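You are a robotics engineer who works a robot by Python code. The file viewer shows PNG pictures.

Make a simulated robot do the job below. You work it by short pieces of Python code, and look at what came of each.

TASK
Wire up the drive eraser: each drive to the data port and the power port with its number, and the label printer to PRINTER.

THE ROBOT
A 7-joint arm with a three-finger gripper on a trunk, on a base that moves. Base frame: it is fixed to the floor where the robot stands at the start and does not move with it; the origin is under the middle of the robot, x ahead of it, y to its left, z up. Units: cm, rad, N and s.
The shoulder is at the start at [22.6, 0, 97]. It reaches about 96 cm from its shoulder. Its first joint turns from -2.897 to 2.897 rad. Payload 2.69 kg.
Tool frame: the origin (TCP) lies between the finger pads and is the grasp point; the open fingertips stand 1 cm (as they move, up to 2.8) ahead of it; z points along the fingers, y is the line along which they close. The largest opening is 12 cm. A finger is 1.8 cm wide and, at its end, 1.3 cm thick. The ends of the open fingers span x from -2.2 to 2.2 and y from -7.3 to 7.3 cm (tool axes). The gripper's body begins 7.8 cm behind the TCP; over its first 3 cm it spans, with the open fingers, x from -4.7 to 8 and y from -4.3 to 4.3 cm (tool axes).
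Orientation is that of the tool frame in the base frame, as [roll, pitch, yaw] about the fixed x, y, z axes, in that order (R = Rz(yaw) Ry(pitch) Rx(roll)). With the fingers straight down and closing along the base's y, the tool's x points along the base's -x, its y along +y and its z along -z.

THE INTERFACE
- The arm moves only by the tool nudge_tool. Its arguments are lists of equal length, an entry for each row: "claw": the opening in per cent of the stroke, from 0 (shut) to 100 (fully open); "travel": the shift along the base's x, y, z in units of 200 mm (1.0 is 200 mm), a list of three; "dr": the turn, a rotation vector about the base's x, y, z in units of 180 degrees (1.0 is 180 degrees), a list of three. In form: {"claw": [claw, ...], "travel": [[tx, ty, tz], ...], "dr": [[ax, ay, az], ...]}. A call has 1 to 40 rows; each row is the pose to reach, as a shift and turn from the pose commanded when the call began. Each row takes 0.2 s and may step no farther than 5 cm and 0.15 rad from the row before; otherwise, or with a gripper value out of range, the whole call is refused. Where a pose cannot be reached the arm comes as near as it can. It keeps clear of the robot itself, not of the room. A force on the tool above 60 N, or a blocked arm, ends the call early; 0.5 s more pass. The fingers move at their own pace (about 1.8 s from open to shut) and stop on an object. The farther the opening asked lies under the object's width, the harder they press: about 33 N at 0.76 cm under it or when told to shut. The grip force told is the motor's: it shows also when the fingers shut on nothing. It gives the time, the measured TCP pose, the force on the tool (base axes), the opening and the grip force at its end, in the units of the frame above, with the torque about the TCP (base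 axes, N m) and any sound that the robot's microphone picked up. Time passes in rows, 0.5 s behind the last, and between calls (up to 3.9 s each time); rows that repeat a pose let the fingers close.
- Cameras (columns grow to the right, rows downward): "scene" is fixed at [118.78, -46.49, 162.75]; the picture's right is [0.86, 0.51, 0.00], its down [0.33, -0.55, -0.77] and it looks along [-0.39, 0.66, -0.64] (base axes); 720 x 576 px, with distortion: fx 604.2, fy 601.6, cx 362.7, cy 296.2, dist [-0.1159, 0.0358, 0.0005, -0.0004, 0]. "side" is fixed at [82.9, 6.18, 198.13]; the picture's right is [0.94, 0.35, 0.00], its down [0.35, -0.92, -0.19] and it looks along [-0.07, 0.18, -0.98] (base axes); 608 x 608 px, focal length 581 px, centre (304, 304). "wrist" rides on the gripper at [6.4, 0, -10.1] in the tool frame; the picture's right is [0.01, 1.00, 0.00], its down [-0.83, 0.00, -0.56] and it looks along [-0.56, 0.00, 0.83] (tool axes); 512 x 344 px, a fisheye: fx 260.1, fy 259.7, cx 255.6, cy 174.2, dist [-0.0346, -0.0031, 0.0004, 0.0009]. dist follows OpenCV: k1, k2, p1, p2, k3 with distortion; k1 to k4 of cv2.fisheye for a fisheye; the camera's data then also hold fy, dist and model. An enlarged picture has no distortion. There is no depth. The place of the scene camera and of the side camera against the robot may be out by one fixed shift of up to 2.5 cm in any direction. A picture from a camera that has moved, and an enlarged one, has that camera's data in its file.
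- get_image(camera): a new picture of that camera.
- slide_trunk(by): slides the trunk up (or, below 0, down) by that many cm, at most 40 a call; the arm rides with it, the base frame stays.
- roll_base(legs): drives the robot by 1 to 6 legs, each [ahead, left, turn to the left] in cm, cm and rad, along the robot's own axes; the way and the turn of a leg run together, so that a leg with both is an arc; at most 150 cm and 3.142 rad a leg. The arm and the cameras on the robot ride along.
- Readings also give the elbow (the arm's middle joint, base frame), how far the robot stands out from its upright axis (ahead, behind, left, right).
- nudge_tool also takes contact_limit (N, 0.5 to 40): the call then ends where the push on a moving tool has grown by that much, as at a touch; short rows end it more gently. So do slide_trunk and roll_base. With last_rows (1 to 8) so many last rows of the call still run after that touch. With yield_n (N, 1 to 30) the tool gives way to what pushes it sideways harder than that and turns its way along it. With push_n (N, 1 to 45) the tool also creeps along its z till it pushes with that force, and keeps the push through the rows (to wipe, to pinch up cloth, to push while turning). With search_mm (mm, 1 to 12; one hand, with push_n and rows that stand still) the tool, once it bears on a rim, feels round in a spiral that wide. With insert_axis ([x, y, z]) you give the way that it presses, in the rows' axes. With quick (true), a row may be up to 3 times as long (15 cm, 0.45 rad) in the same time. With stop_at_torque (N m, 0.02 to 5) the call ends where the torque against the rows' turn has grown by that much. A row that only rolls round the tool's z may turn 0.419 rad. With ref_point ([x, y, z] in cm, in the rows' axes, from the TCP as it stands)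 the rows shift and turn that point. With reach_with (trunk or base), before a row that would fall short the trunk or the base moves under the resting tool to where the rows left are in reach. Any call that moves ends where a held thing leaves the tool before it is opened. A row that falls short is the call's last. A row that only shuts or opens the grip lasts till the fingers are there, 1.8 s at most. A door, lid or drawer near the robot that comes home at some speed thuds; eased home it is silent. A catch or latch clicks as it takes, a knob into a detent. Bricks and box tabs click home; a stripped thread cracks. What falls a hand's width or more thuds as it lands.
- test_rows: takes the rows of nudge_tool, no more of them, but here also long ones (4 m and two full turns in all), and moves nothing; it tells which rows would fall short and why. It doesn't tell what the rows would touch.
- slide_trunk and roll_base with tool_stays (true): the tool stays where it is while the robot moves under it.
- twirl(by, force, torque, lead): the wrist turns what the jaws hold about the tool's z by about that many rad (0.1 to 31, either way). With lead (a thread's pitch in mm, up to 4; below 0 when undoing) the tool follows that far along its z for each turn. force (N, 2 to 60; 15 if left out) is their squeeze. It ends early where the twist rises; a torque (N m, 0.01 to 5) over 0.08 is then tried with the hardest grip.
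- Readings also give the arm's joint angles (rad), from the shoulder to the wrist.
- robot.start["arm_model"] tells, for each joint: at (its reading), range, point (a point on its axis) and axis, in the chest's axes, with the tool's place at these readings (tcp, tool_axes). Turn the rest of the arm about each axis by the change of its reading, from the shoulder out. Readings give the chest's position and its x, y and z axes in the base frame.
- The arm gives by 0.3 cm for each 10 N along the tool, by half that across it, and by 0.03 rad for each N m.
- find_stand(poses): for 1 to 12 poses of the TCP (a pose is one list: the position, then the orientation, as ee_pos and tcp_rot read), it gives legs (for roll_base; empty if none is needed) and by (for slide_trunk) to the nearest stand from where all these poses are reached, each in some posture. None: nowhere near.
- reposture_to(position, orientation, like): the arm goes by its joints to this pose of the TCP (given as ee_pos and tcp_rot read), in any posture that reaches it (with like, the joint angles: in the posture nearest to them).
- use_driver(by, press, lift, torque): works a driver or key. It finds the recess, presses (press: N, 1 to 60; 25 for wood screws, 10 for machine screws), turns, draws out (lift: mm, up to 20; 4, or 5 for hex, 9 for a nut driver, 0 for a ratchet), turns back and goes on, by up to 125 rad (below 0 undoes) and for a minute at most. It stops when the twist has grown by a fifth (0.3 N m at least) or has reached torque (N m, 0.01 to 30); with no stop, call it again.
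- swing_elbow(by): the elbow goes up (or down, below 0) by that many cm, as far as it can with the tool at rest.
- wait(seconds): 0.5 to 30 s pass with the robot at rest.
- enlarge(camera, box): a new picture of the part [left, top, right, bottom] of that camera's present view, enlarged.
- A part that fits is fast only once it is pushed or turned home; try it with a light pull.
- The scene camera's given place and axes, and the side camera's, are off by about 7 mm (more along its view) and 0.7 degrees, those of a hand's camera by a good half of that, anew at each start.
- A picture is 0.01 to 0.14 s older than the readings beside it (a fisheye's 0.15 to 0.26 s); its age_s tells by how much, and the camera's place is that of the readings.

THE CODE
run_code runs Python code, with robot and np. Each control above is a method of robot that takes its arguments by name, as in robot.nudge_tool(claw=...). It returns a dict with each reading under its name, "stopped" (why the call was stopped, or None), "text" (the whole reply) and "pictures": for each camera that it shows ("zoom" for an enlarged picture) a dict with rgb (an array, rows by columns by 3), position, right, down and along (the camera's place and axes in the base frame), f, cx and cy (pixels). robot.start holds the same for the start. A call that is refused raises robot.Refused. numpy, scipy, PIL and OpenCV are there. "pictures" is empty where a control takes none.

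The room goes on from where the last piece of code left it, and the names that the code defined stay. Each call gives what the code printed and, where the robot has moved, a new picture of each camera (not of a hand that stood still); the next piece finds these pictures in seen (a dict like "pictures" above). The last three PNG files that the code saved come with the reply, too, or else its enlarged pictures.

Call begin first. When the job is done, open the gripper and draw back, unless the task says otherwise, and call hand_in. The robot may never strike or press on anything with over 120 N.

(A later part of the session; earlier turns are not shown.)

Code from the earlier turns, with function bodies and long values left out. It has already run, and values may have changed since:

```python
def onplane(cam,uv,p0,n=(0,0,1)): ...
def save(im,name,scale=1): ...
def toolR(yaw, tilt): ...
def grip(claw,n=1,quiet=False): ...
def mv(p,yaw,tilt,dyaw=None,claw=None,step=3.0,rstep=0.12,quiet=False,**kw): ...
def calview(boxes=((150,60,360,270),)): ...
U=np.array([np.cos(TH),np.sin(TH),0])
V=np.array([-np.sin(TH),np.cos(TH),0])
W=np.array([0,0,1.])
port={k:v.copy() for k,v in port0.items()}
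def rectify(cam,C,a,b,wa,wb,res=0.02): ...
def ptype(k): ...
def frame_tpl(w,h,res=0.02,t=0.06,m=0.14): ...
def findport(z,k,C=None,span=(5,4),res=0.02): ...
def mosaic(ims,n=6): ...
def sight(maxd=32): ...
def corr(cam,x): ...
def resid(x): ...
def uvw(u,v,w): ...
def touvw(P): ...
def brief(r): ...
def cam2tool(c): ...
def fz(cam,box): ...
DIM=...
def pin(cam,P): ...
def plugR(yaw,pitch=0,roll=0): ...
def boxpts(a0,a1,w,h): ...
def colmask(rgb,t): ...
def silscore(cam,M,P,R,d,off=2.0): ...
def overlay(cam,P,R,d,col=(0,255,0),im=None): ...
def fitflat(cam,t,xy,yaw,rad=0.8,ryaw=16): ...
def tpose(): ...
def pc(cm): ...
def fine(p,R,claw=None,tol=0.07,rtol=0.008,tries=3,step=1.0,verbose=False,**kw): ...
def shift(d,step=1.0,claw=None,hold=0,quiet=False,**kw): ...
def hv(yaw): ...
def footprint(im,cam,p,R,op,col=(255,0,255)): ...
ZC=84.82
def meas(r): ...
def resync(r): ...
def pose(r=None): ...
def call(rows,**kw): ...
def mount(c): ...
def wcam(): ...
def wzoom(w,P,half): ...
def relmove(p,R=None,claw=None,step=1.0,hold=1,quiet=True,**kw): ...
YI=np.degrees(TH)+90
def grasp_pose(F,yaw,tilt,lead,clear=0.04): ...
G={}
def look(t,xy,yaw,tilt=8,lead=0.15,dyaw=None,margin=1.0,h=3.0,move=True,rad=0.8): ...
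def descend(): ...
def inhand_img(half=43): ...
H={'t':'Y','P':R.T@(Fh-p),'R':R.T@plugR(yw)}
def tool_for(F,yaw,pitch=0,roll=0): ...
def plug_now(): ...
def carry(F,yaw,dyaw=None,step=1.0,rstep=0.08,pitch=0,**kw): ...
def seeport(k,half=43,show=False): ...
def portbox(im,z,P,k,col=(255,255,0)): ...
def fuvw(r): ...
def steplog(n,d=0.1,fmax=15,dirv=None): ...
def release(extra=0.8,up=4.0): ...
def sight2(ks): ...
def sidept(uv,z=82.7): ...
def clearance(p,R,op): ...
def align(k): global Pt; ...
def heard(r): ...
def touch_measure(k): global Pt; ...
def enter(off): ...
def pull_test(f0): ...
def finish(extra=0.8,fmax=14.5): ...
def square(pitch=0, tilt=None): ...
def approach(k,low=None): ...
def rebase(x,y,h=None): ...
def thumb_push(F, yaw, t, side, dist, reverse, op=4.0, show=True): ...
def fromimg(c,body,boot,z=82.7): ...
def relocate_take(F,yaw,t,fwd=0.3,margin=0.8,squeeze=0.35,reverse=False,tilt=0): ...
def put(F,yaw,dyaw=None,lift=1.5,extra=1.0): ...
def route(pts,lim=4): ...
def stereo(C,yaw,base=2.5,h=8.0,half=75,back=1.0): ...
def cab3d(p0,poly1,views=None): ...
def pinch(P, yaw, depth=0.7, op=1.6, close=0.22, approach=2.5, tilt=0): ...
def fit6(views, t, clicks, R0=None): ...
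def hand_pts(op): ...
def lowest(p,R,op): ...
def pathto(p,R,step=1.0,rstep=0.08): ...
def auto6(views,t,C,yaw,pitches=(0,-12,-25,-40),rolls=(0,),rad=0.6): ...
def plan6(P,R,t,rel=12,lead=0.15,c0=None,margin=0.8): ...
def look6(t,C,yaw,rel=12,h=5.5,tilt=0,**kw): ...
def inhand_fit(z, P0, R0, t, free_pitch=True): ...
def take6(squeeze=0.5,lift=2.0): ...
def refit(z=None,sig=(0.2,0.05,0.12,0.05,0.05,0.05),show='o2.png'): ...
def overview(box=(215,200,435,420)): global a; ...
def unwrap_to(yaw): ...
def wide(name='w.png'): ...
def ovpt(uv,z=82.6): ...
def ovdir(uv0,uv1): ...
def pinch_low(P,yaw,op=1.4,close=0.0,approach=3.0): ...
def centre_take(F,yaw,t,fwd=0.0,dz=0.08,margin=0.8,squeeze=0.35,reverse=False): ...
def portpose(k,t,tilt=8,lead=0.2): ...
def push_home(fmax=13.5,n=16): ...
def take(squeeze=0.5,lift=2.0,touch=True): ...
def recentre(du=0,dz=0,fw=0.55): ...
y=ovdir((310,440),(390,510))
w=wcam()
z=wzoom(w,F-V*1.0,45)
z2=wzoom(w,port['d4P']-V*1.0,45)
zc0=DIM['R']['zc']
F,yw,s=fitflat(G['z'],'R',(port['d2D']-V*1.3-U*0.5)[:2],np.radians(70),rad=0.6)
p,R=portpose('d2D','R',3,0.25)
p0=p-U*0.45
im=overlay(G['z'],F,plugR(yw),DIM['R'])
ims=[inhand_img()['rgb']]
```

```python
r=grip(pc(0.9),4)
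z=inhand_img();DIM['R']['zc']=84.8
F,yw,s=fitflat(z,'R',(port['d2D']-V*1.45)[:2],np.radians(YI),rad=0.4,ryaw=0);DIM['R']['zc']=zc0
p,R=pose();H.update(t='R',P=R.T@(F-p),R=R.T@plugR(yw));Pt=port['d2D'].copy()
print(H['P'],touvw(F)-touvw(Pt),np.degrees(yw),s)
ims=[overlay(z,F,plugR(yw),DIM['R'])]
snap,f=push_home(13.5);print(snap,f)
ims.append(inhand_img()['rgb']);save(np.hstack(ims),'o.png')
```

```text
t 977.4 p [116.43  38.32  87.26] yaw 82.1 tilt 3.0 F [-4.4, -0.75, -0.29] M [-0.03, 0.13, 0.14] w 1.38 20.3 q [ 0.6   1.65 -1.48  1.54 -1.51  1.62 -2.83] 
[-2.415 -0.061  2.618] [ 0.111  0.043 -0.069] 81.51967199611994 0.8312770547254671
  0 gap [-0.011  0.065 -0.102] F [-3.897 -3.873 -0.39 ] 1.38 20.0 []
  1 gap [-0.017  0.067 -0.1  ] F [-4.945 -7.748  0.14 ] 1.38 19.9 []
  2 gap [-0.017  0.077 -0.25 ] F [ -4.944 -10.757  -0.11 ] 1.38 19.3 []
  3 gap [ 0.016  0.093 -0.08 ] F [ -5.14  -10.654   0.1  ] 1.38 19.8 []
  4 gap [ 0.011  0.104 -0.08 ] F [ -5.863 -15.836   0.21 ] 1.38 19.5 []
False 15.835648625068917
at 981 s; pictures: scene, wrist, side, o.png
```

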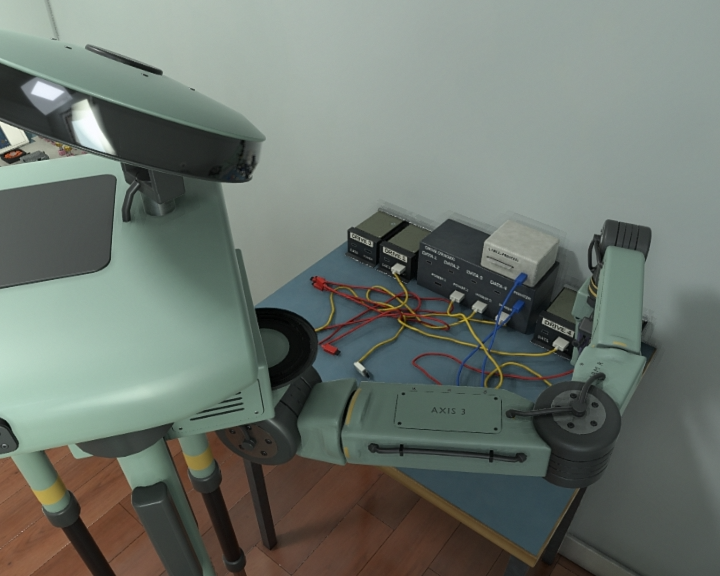

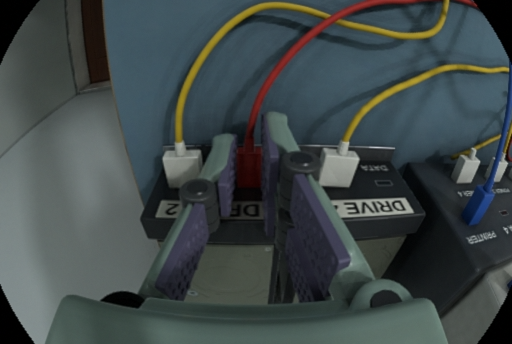

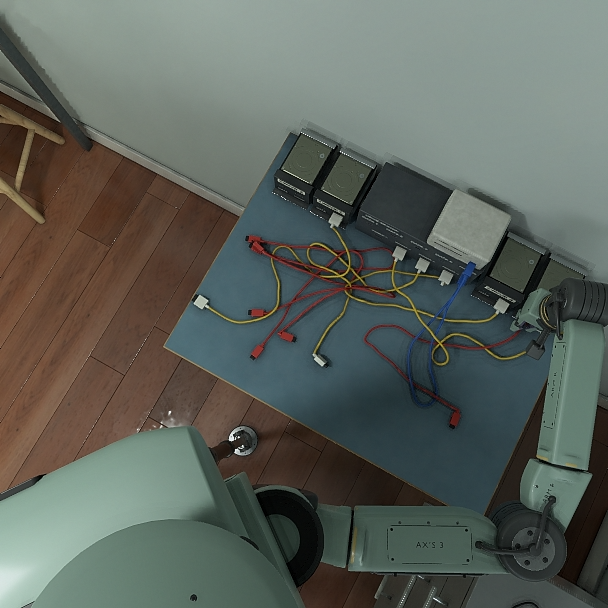

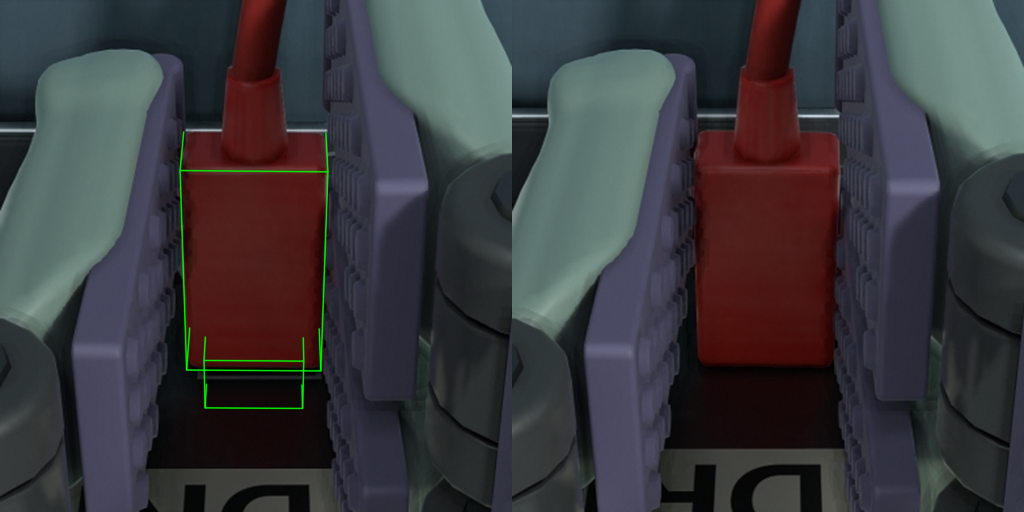

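```python
r=shift(-U*0.13-V*0.45,hold=3,quiet=True);print(fuvw(r),heard(r))
ims=[inhand_img()['rgb']]
for i in range(6):
    r=shift(-V*0.08,hold=3,quiet=True);f=fuvw(r);print(f,touvw(meas(r)[0]),heard(r))
    if f[1]>2.6:break
ims.append(inhand_img()['rgb']);save(np.hstack(ims),'o.png')
```

```text
[-2.698 -3.28   0.16 ] []
[-3.084  0.17  -0.24 ] [109.939  54.28   87.28 ] []
[-2.9    3.085  0.06 ] [109.942  54.26   87.27 ] []
at 984 s; pictures: scene, wrist, side, o.png
```

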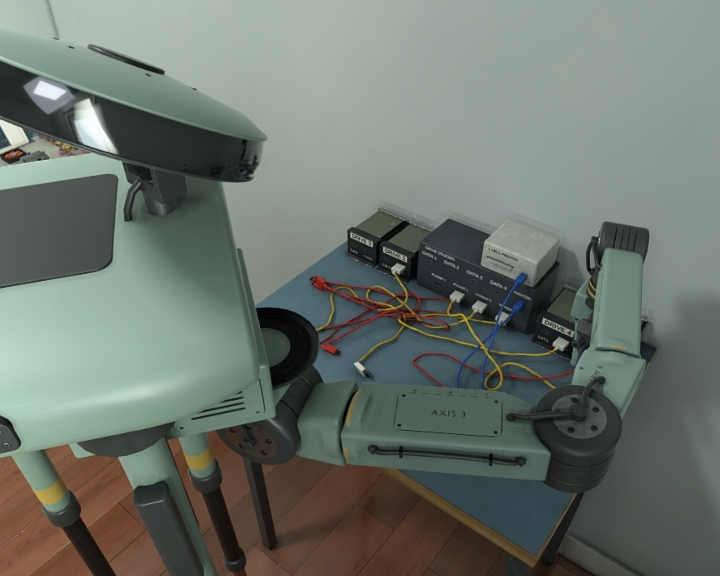

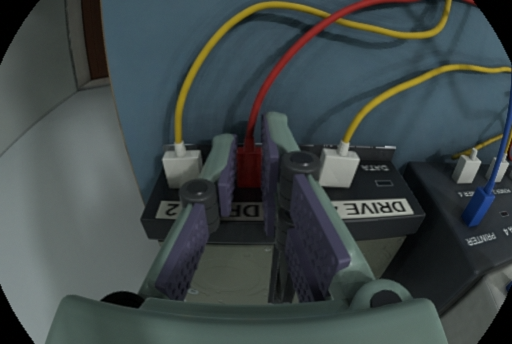

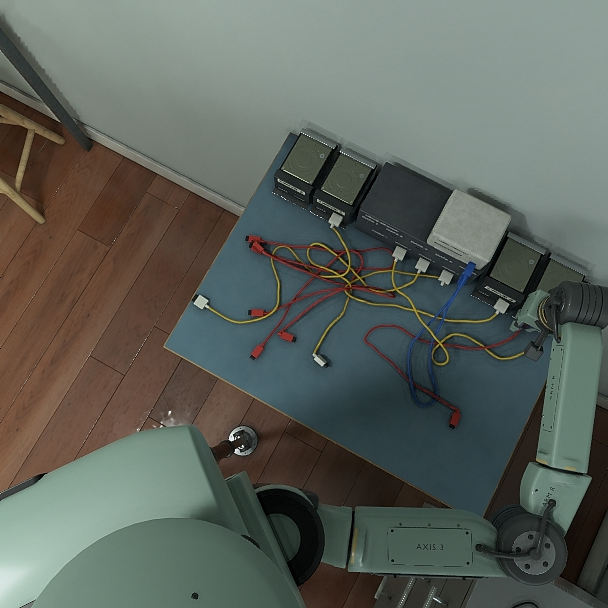

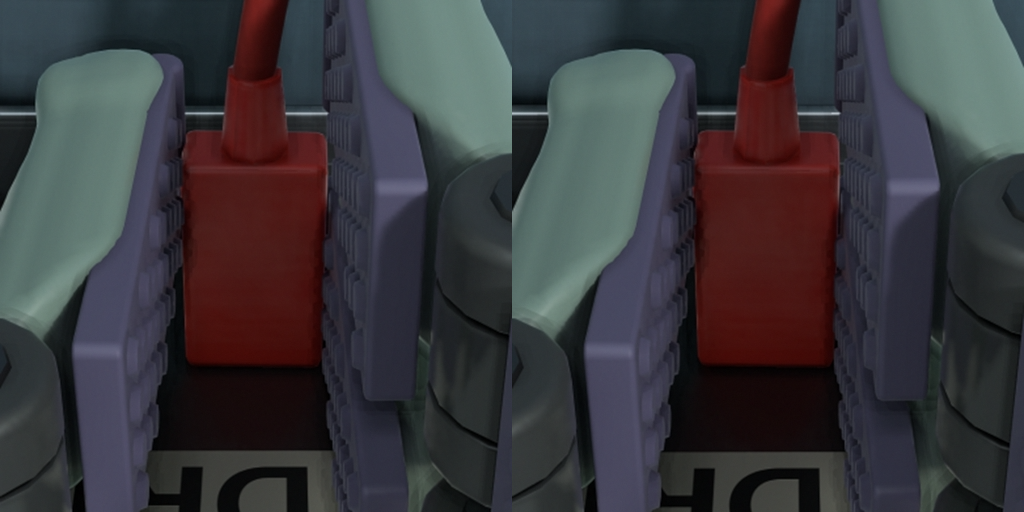

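```python
r=shift(-U*0.13+V*0.1,hold=3,quiet=True);print(fuvw(r))
r=shift(V*0.35,step=0.1,hold=3,quiet=True);f=fuvw(r);print(f,heard(r))
r=shift(V*f[1]*0.036,hold=3,quiet=True);print(fuvw(r))
release(0.55)
w=wcam();ims=[wzoom(w,port['d2D']-V*1.5,45)['rgb']]
p,R=portpose('d4P','Y',3,0.15);mv(p+[0,0,4.0]-V*0.5,YI,3,claw=pc(5),quiet=True);grip(pc(5),3,True)
w=wcam();ims.append(wzoom(w,port['d4P']-V*1.2,45)['rgb']);save(np.hstack(ims),'o.png')
```

```text
[-1.248  0.399 -0.08 ]
[ -3.051 -13.005  -1.81 ] []
[-1.919  0.355 -2.67 ]
t 991.3 p [116.19  37.53  91.65] yaw 81.9 tilt 2.9 F [-0.3, -0.2, -0.4] M [0.02, -0.02, -0.01] w 1.91 0.1 q [ 0.61  1.71 -1.43  1.54 -1.45  1.67 -2.82]
at 993 s; pictures: scene, wrist, side, o.png
```

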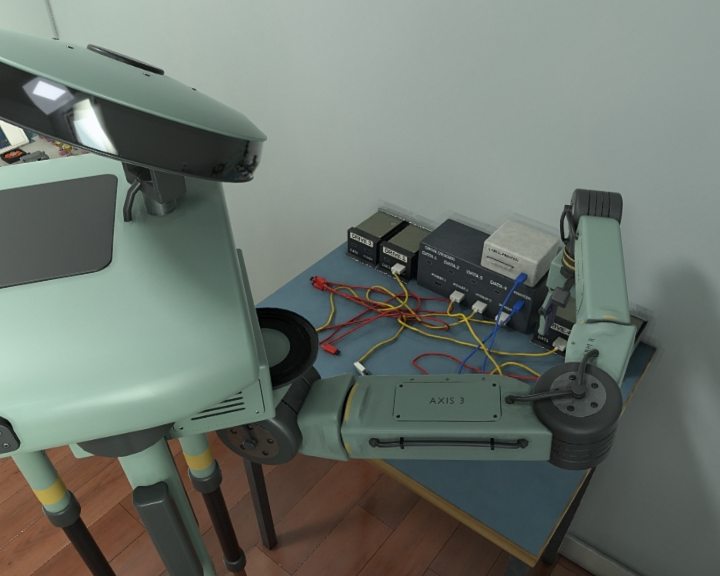

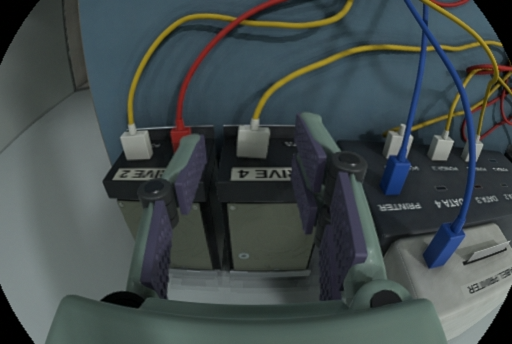

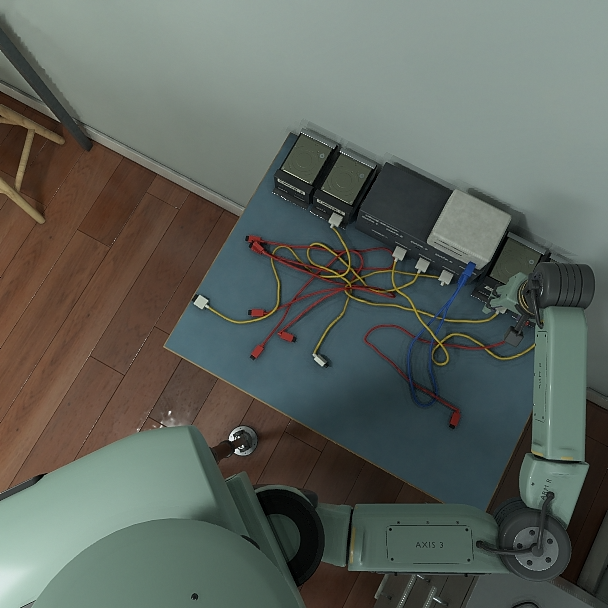

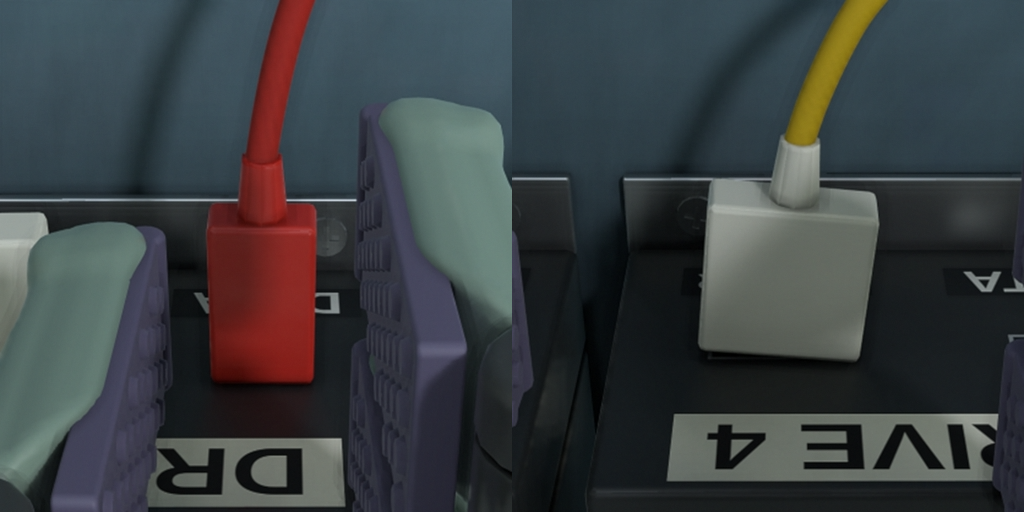

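```python
shift(-V*5+W*5,step=1.5,quiet=True)
mv([117,26,98],40,5,claw=50,quiet=True)
rebase(62,-34.5,50)
a=fz('side',(310,270,520,480));save(a['rgb'],'ov.png',1.5)
```

```text
t 1000.1 p [117.18  26.09  98.14] yaw 39.9 tilt 5.0 F [0.0, -0.5, 0.6] M [0.01, 0.04, 0.01] w 5.98 0.0 q [ 0.77  1.83 -1.4   1.38 -1.42  1.72 -2.32] 
[61.94, -34.45, 0.871]
at 1000 s; pictures: scene, wrist, side, ov.png
```

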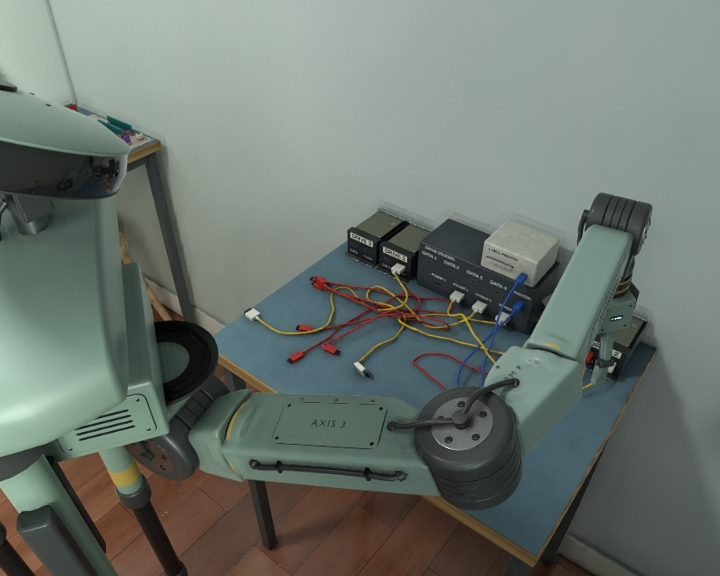

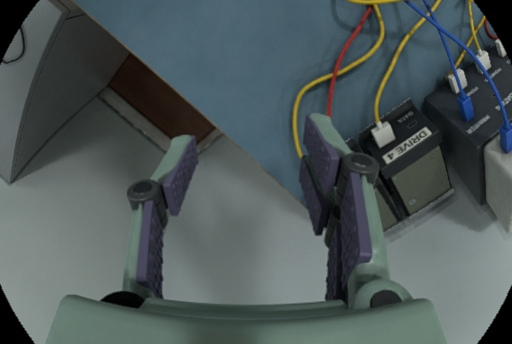

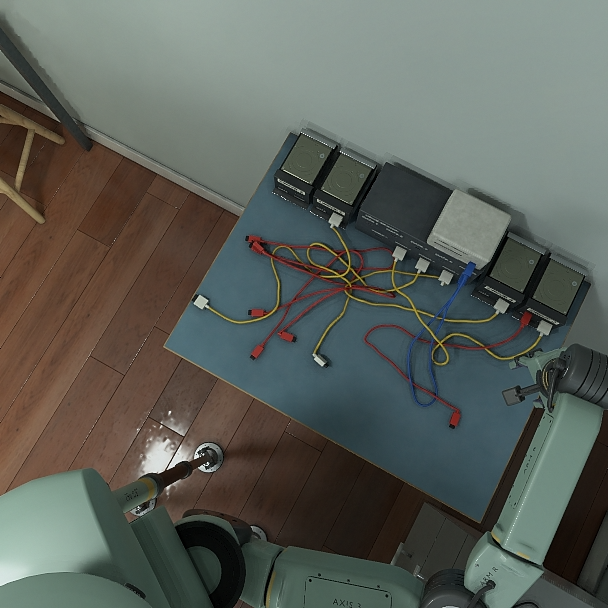

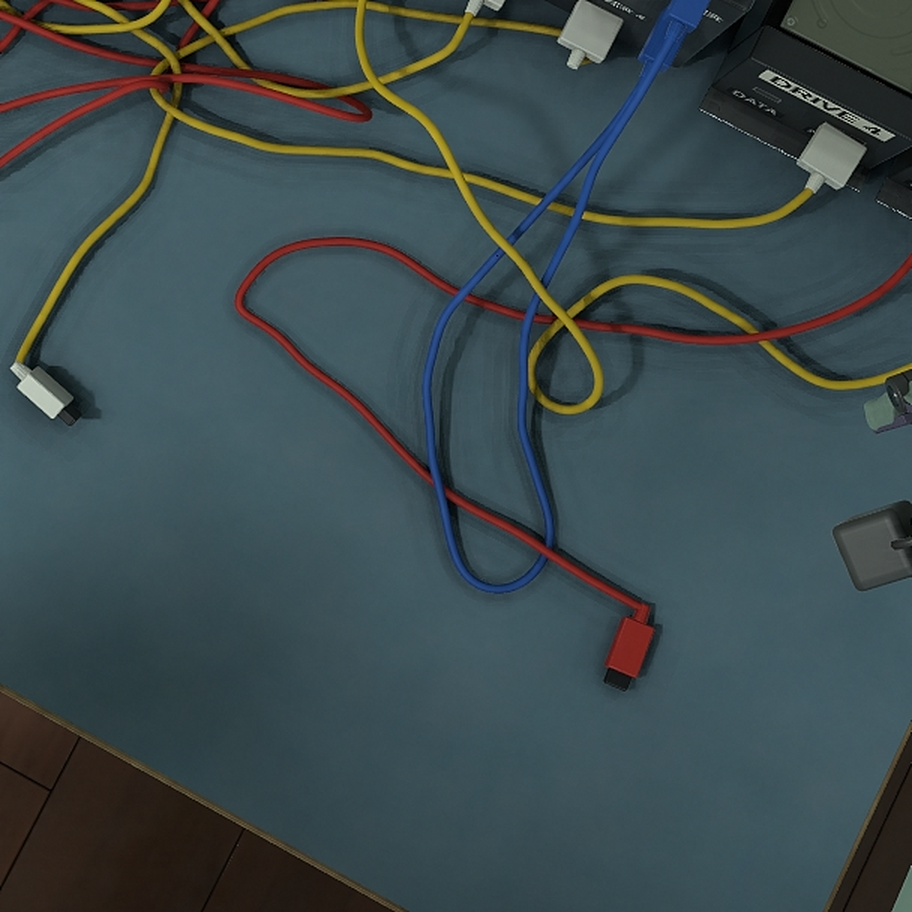

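```python
P=ovpt((372,420),82.3);y=ovdir((345,392),(410,460));print(P,y)
mv([P[0]+4,P[1]-3,99],y,0,dyaw=unwrap_to(y),quiet=True)
mv([P[0]-1,P[1],90],y,0,claw=pc(3),quiet=True);grip(pc(3),3,True)
w=wcam();z=wzoom(w,P,80);im=z['rgb'].copy();footprint(im,z,np.r_[P[:2],ZC],toolR(np.radians(y),0),1.4);save(im,'o.png');G['z']=z
```

```text
[96.128 22.12  82.3  ] -26.712912835241823
at 1004 s; pictures: scene, wrist, side, o.png
```

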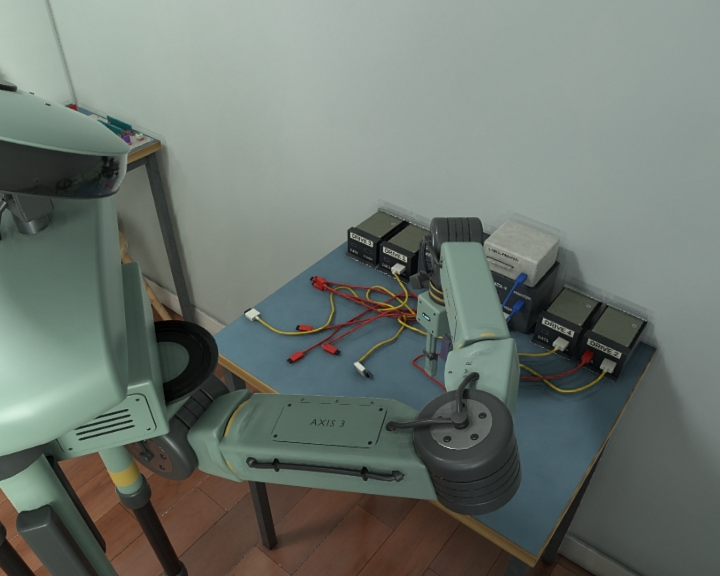

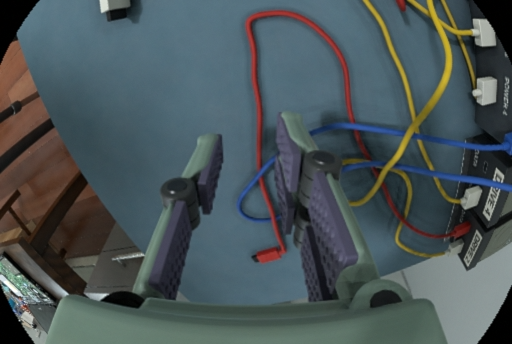

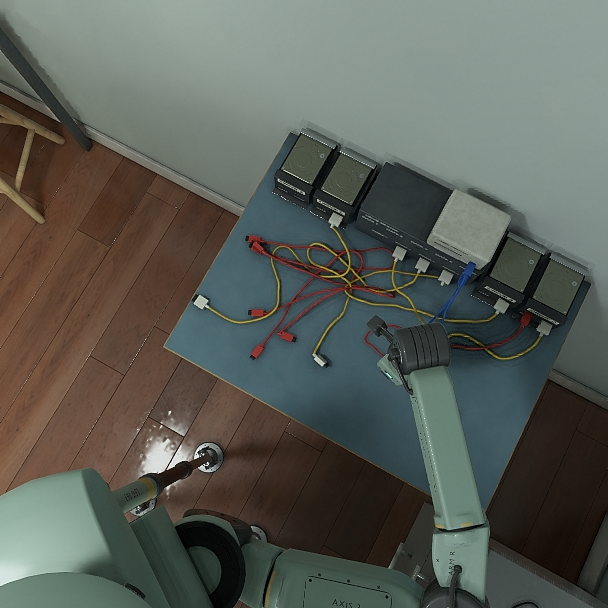

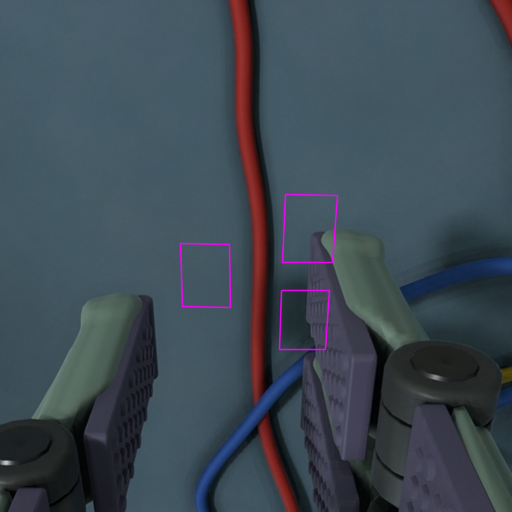

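```python
P=onplane(G['z'],(261,255),82.2);print(P)
ok=pinch_low(P,y)
shift([0,0,0.8],step=0.3,quiet=True)
r=mv([86.5,27.5,86.6],y,0,step=0.6,contact_limit=2.5)
w=wcam();z=wzoom(w,np.array([99,21,82.5]),60);save(z['rgb'],'p.png')
```

```text
[95.59  22.528 82.2  ]
t 1010.6 p [95.51 22.73 84.87] yaw -26.6 tilt 0.2 F [-0.8, -0.1, -0.5] M [-0.02, 0.05, -0.02] w 1.41 0.1 q [ 0.76  1.78 -1.58  2.01 -1.39  1.48 -0.56] STOP: stopped in row 11: the force on the tool changed by as much as was asked; the commanded pose now lies on the row's line, as far along as the tool got
t 1014.0 p [95.55 22.61 84.79] yaw -26.6 tilt 0.2 F [-0.01, -0.1, 0.29] M [-0.01, 0.01, -0.01] w 0.25 33.2 q [ 0.76  1.78 -1.58  2.01 -1.39  1.48 -0.56] 
t 1019.6 p [86.51 27.61 86.57] yaw -26.8 tilt 0.1 F [0.1, -0.4, -0.2] M [0.0, -0.01, 0.01] w 0.25 32.8 q [ 0.51  1.81 -1.57  1.95 -1.35  1.48 -0.37]
at 1020 s; pictures: scene, wrist, side, p.png
```

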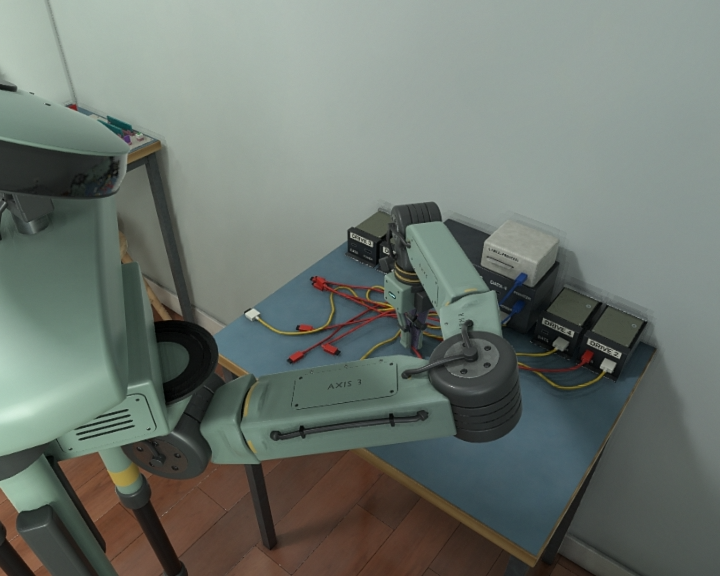

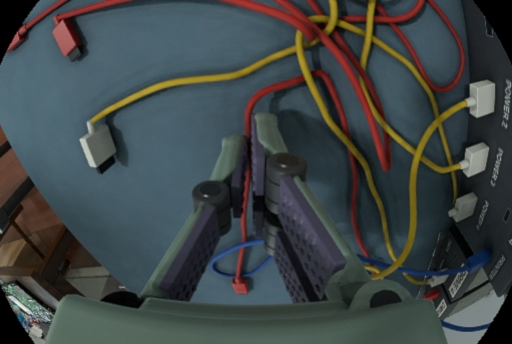

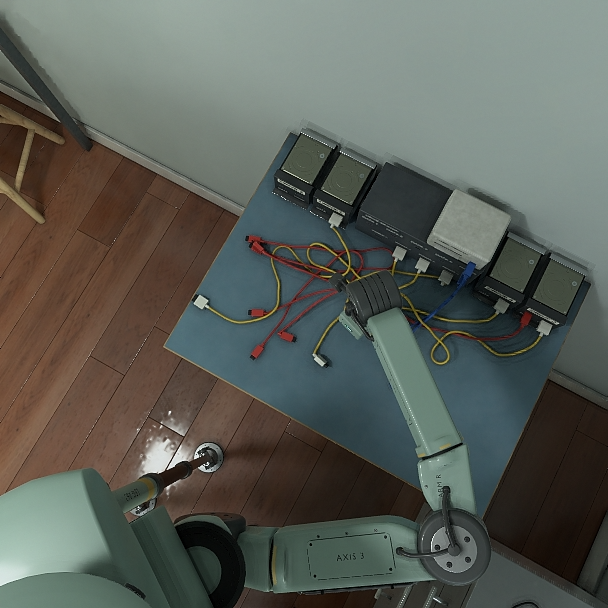

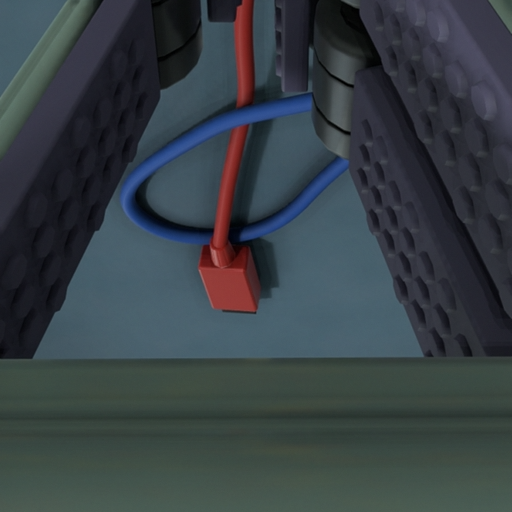

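```python
r=mv([88.0,25.2,87.2],y,0,step=0.5,contact_limit=2.5)
ims=[wzoom(wcam(),np.array([99,20,82.8]),55)['rgb']]
r=mv([88.3,24.2,90.0],y,0,step=0.5,contact_limit=2.5)
ims.append(wzoom(wcam(),np.array([99,20,83.5]),55)['rgb']);save(np.hstack(ims),'p.png')
```

```text
t 1021.4 p [88.07 25.32 87.19] yaw -26.6 tilt 0.2 F [0.6, -0.4, -0.4] M [0.01, 0.0, 0.0] w 0.25 32.8 q [ 0.59  1.82 -1.54  2.01 -1.34  1.49 -0.39] 
t 1023.2 p [88.3  24.23 90.05] yaw -26.8 tilt -0.2 F [0.2, -0.2, 0.2] M [-0.03, -0.02, -0.01] w 0.25 32.7 q [ 0.62  1.85 -1.48  2.02 -1.28  1.52 -0.4 ]
at 1023 s; pictures: scene, wrist, side, p.png
```

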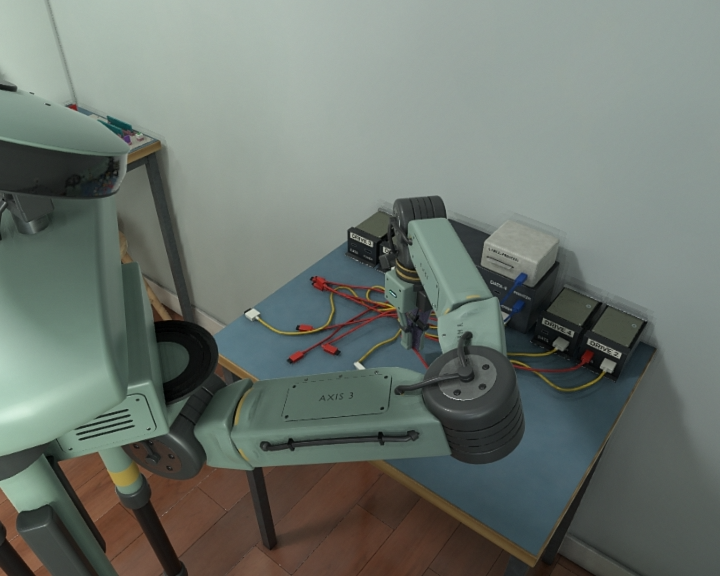

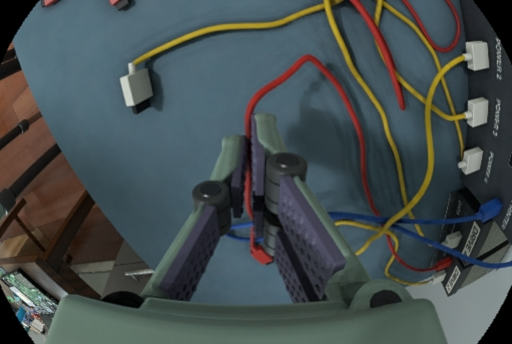

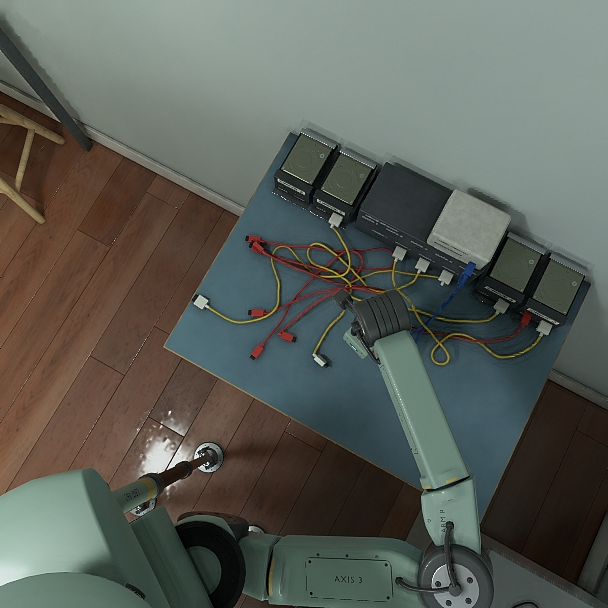

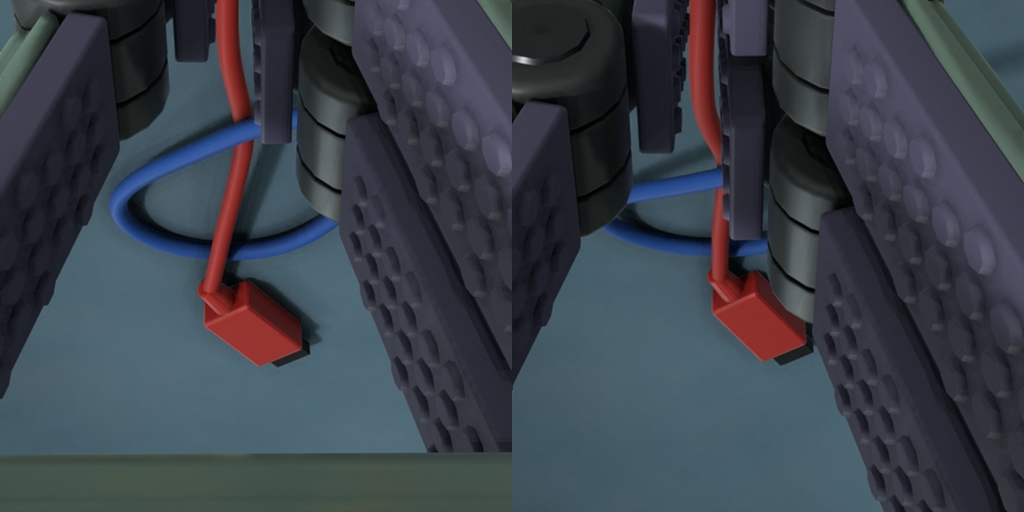

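```python
ims=[]
r=mv([86.8,24.0,92.0],y,0,step=0.5,contact_limit=2.5)
ims.append(wzoom(wcam(),np.array([98,20,83.5]),55)['rgb'])
r=mv([83.8,23.8,92.0],y,0,step=0.5,contact_limit=2.5)
ims.append(wzoom(wcam(),np.array([95,20,83.5]),55)['rgb']);save(np.hstack(ims),'p.png')
```

```text
t 1024.9 p [86.76 23.88 91.86] yaw -26.8 tilt -0.1 F [0.1, -0.5, -0.4] M [-0.03, -0.02, -0.01] w 0.25 32.9 q [ 0.61  1.88 -1.44  2.03 -1.23  1.55 -0.37] 
t 1026.5 p [83.7  24.03 92.03] yaw -26.8 tilt -0.1 F [-0.1, 0.7, -1.0] M [-0.03, -0.03, 0.0] w 0.25 33.5 q [ 0.55  1.9  -1.44  2.05 -1.22  1.53 -0.3 ]
at 1027 s; pictures: scene, wrist, side, p.png
```

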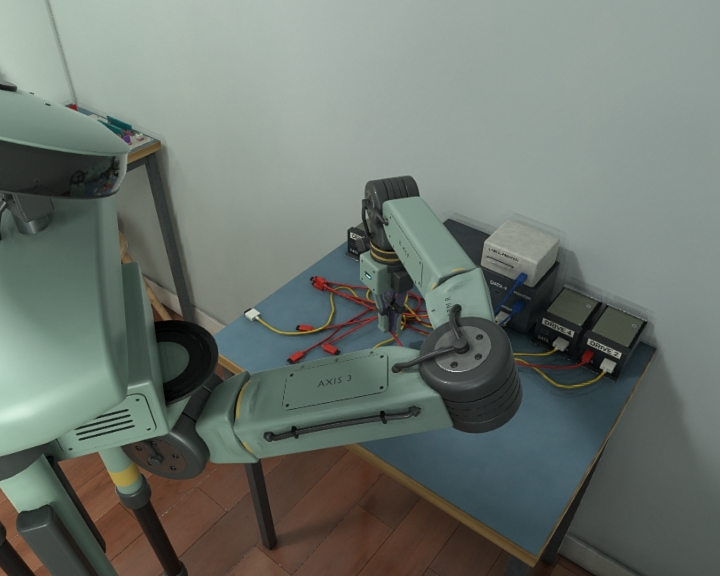

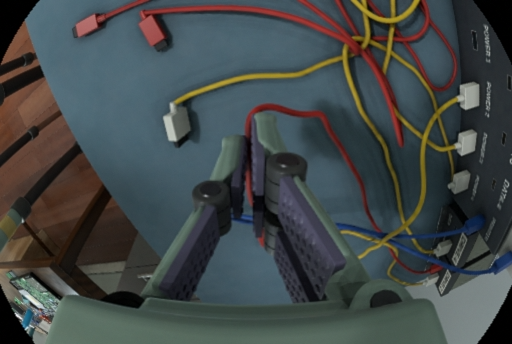

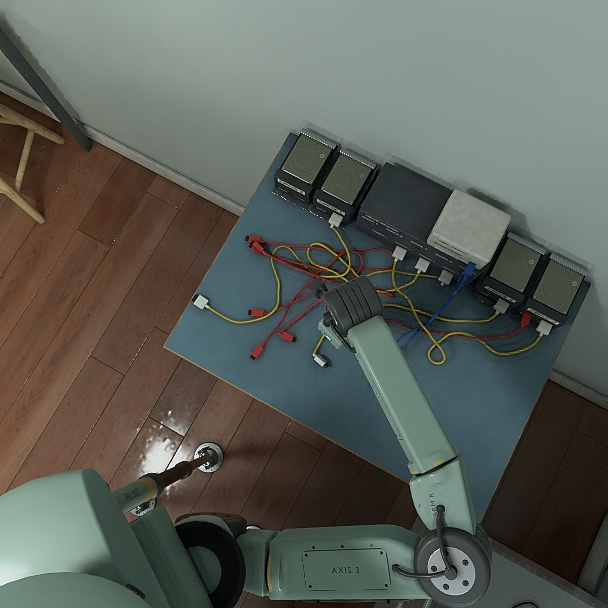

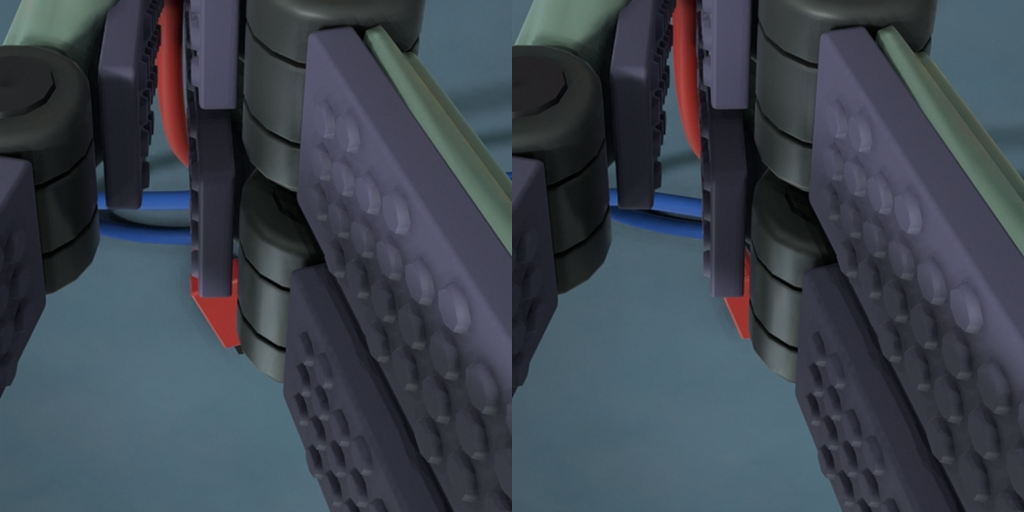

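```python
r=mv([90,22.5,88.5],y,0,step=0.7,contact_limit=2.5)
r=mv([97.5,19.5,85.4],y,0,step=0.7,contact_limit=2.5)
grip(pc(1.5),3,True);shift([0,0,4],step=0.7,quiet=True)
mv([97,16,99],y,0,quiet=True)
mv([117,22,99],20,5,claw=50,quiet=True)
a=fz('side',(290,230,550,490));save(a['rgb'],'ov.png',1.5)
```

```text
t 1030.0 p [90.   22.47 88.42] yaw -26.7 tilt 0.2 F [0.6, 1.1, -0.1] M [0.01, 0.02, 0.0] w 0.25 32.7 q [ 0.69  1.84 -1.5   2.07 -1.31  1.5  -0.42] 
t 1034.0 p [97.56 19.62 85.44] yaw -26.7 tilt 0.2 F [0.4, 0.2, -1.1] M [-0.03, 0.0, 0.05] w 0.25 33.5 q [ 0.87  1.78 -1.55  2.08 -1.38  1.48 -0.6 ]
at 1040 s; pictures: scene, wrist, side, ov.png
```

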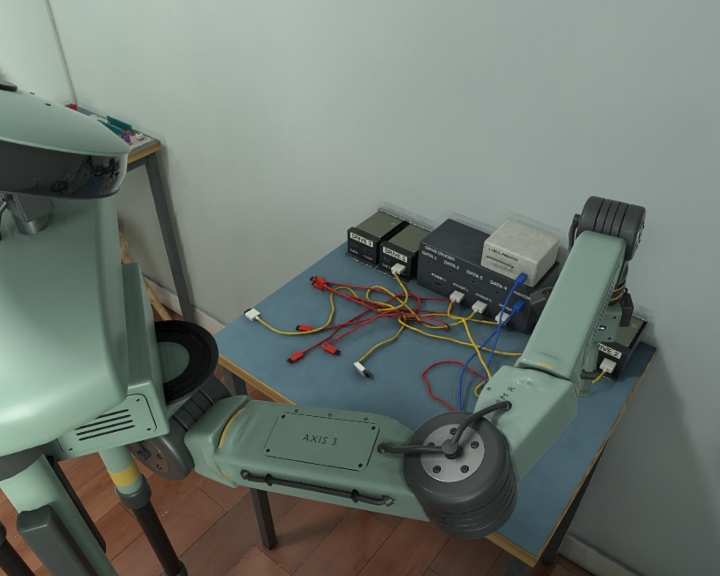

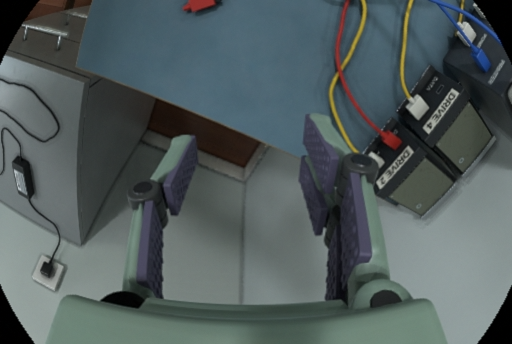

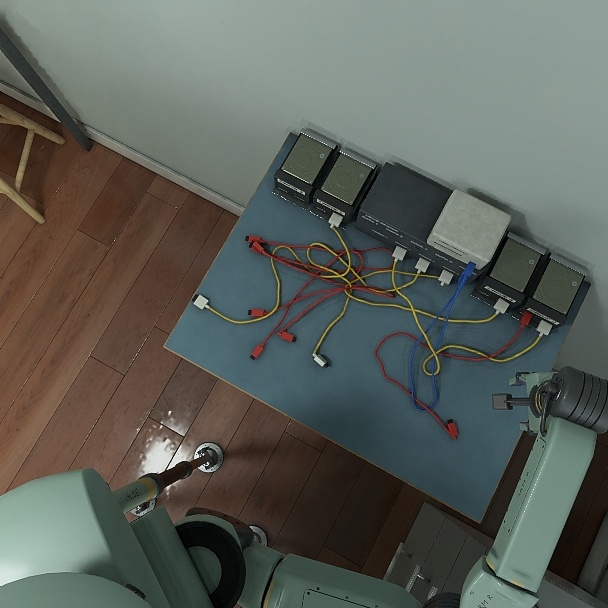

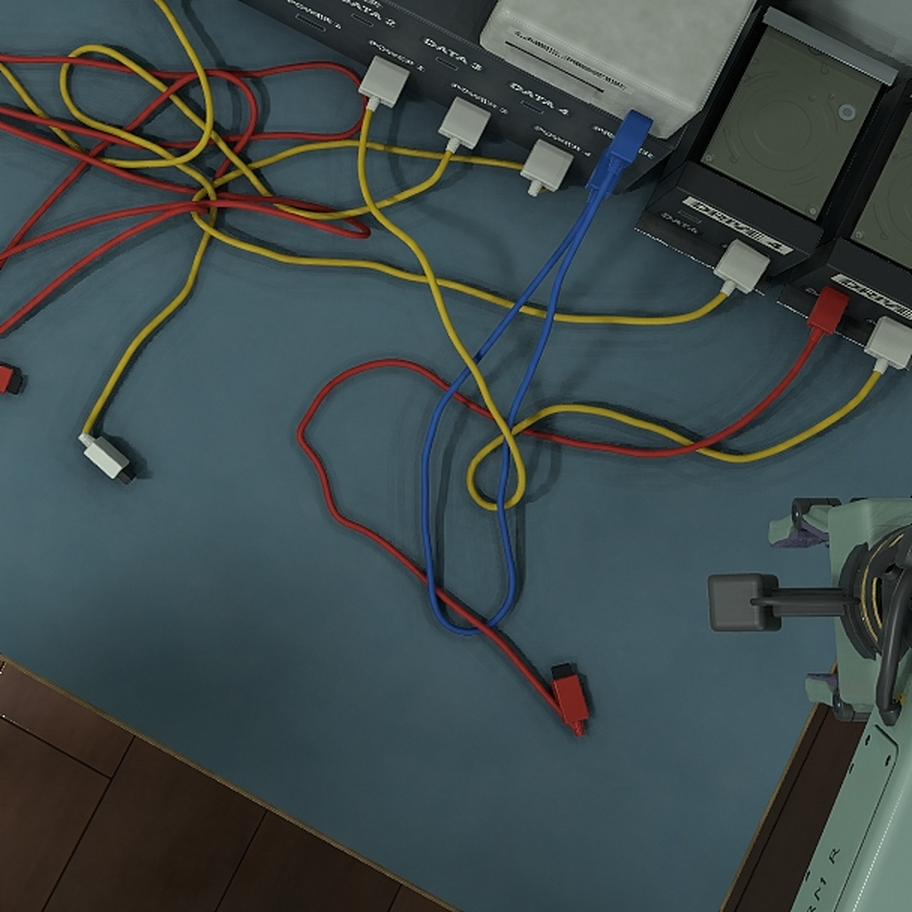

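```python
a=fz('side',(185,205,425,385));save(a['rgb'],'ov.png',1.5)
b=fz('side',(300,235,400,335));save(b['rgb'],'b.png',1.5)
z=fz('scene',(340,270,470,360));save(z['rgb'],'a.png',1.5)
```

```text
at 1040 s; pictures: ov.png, b.png, a.png
```

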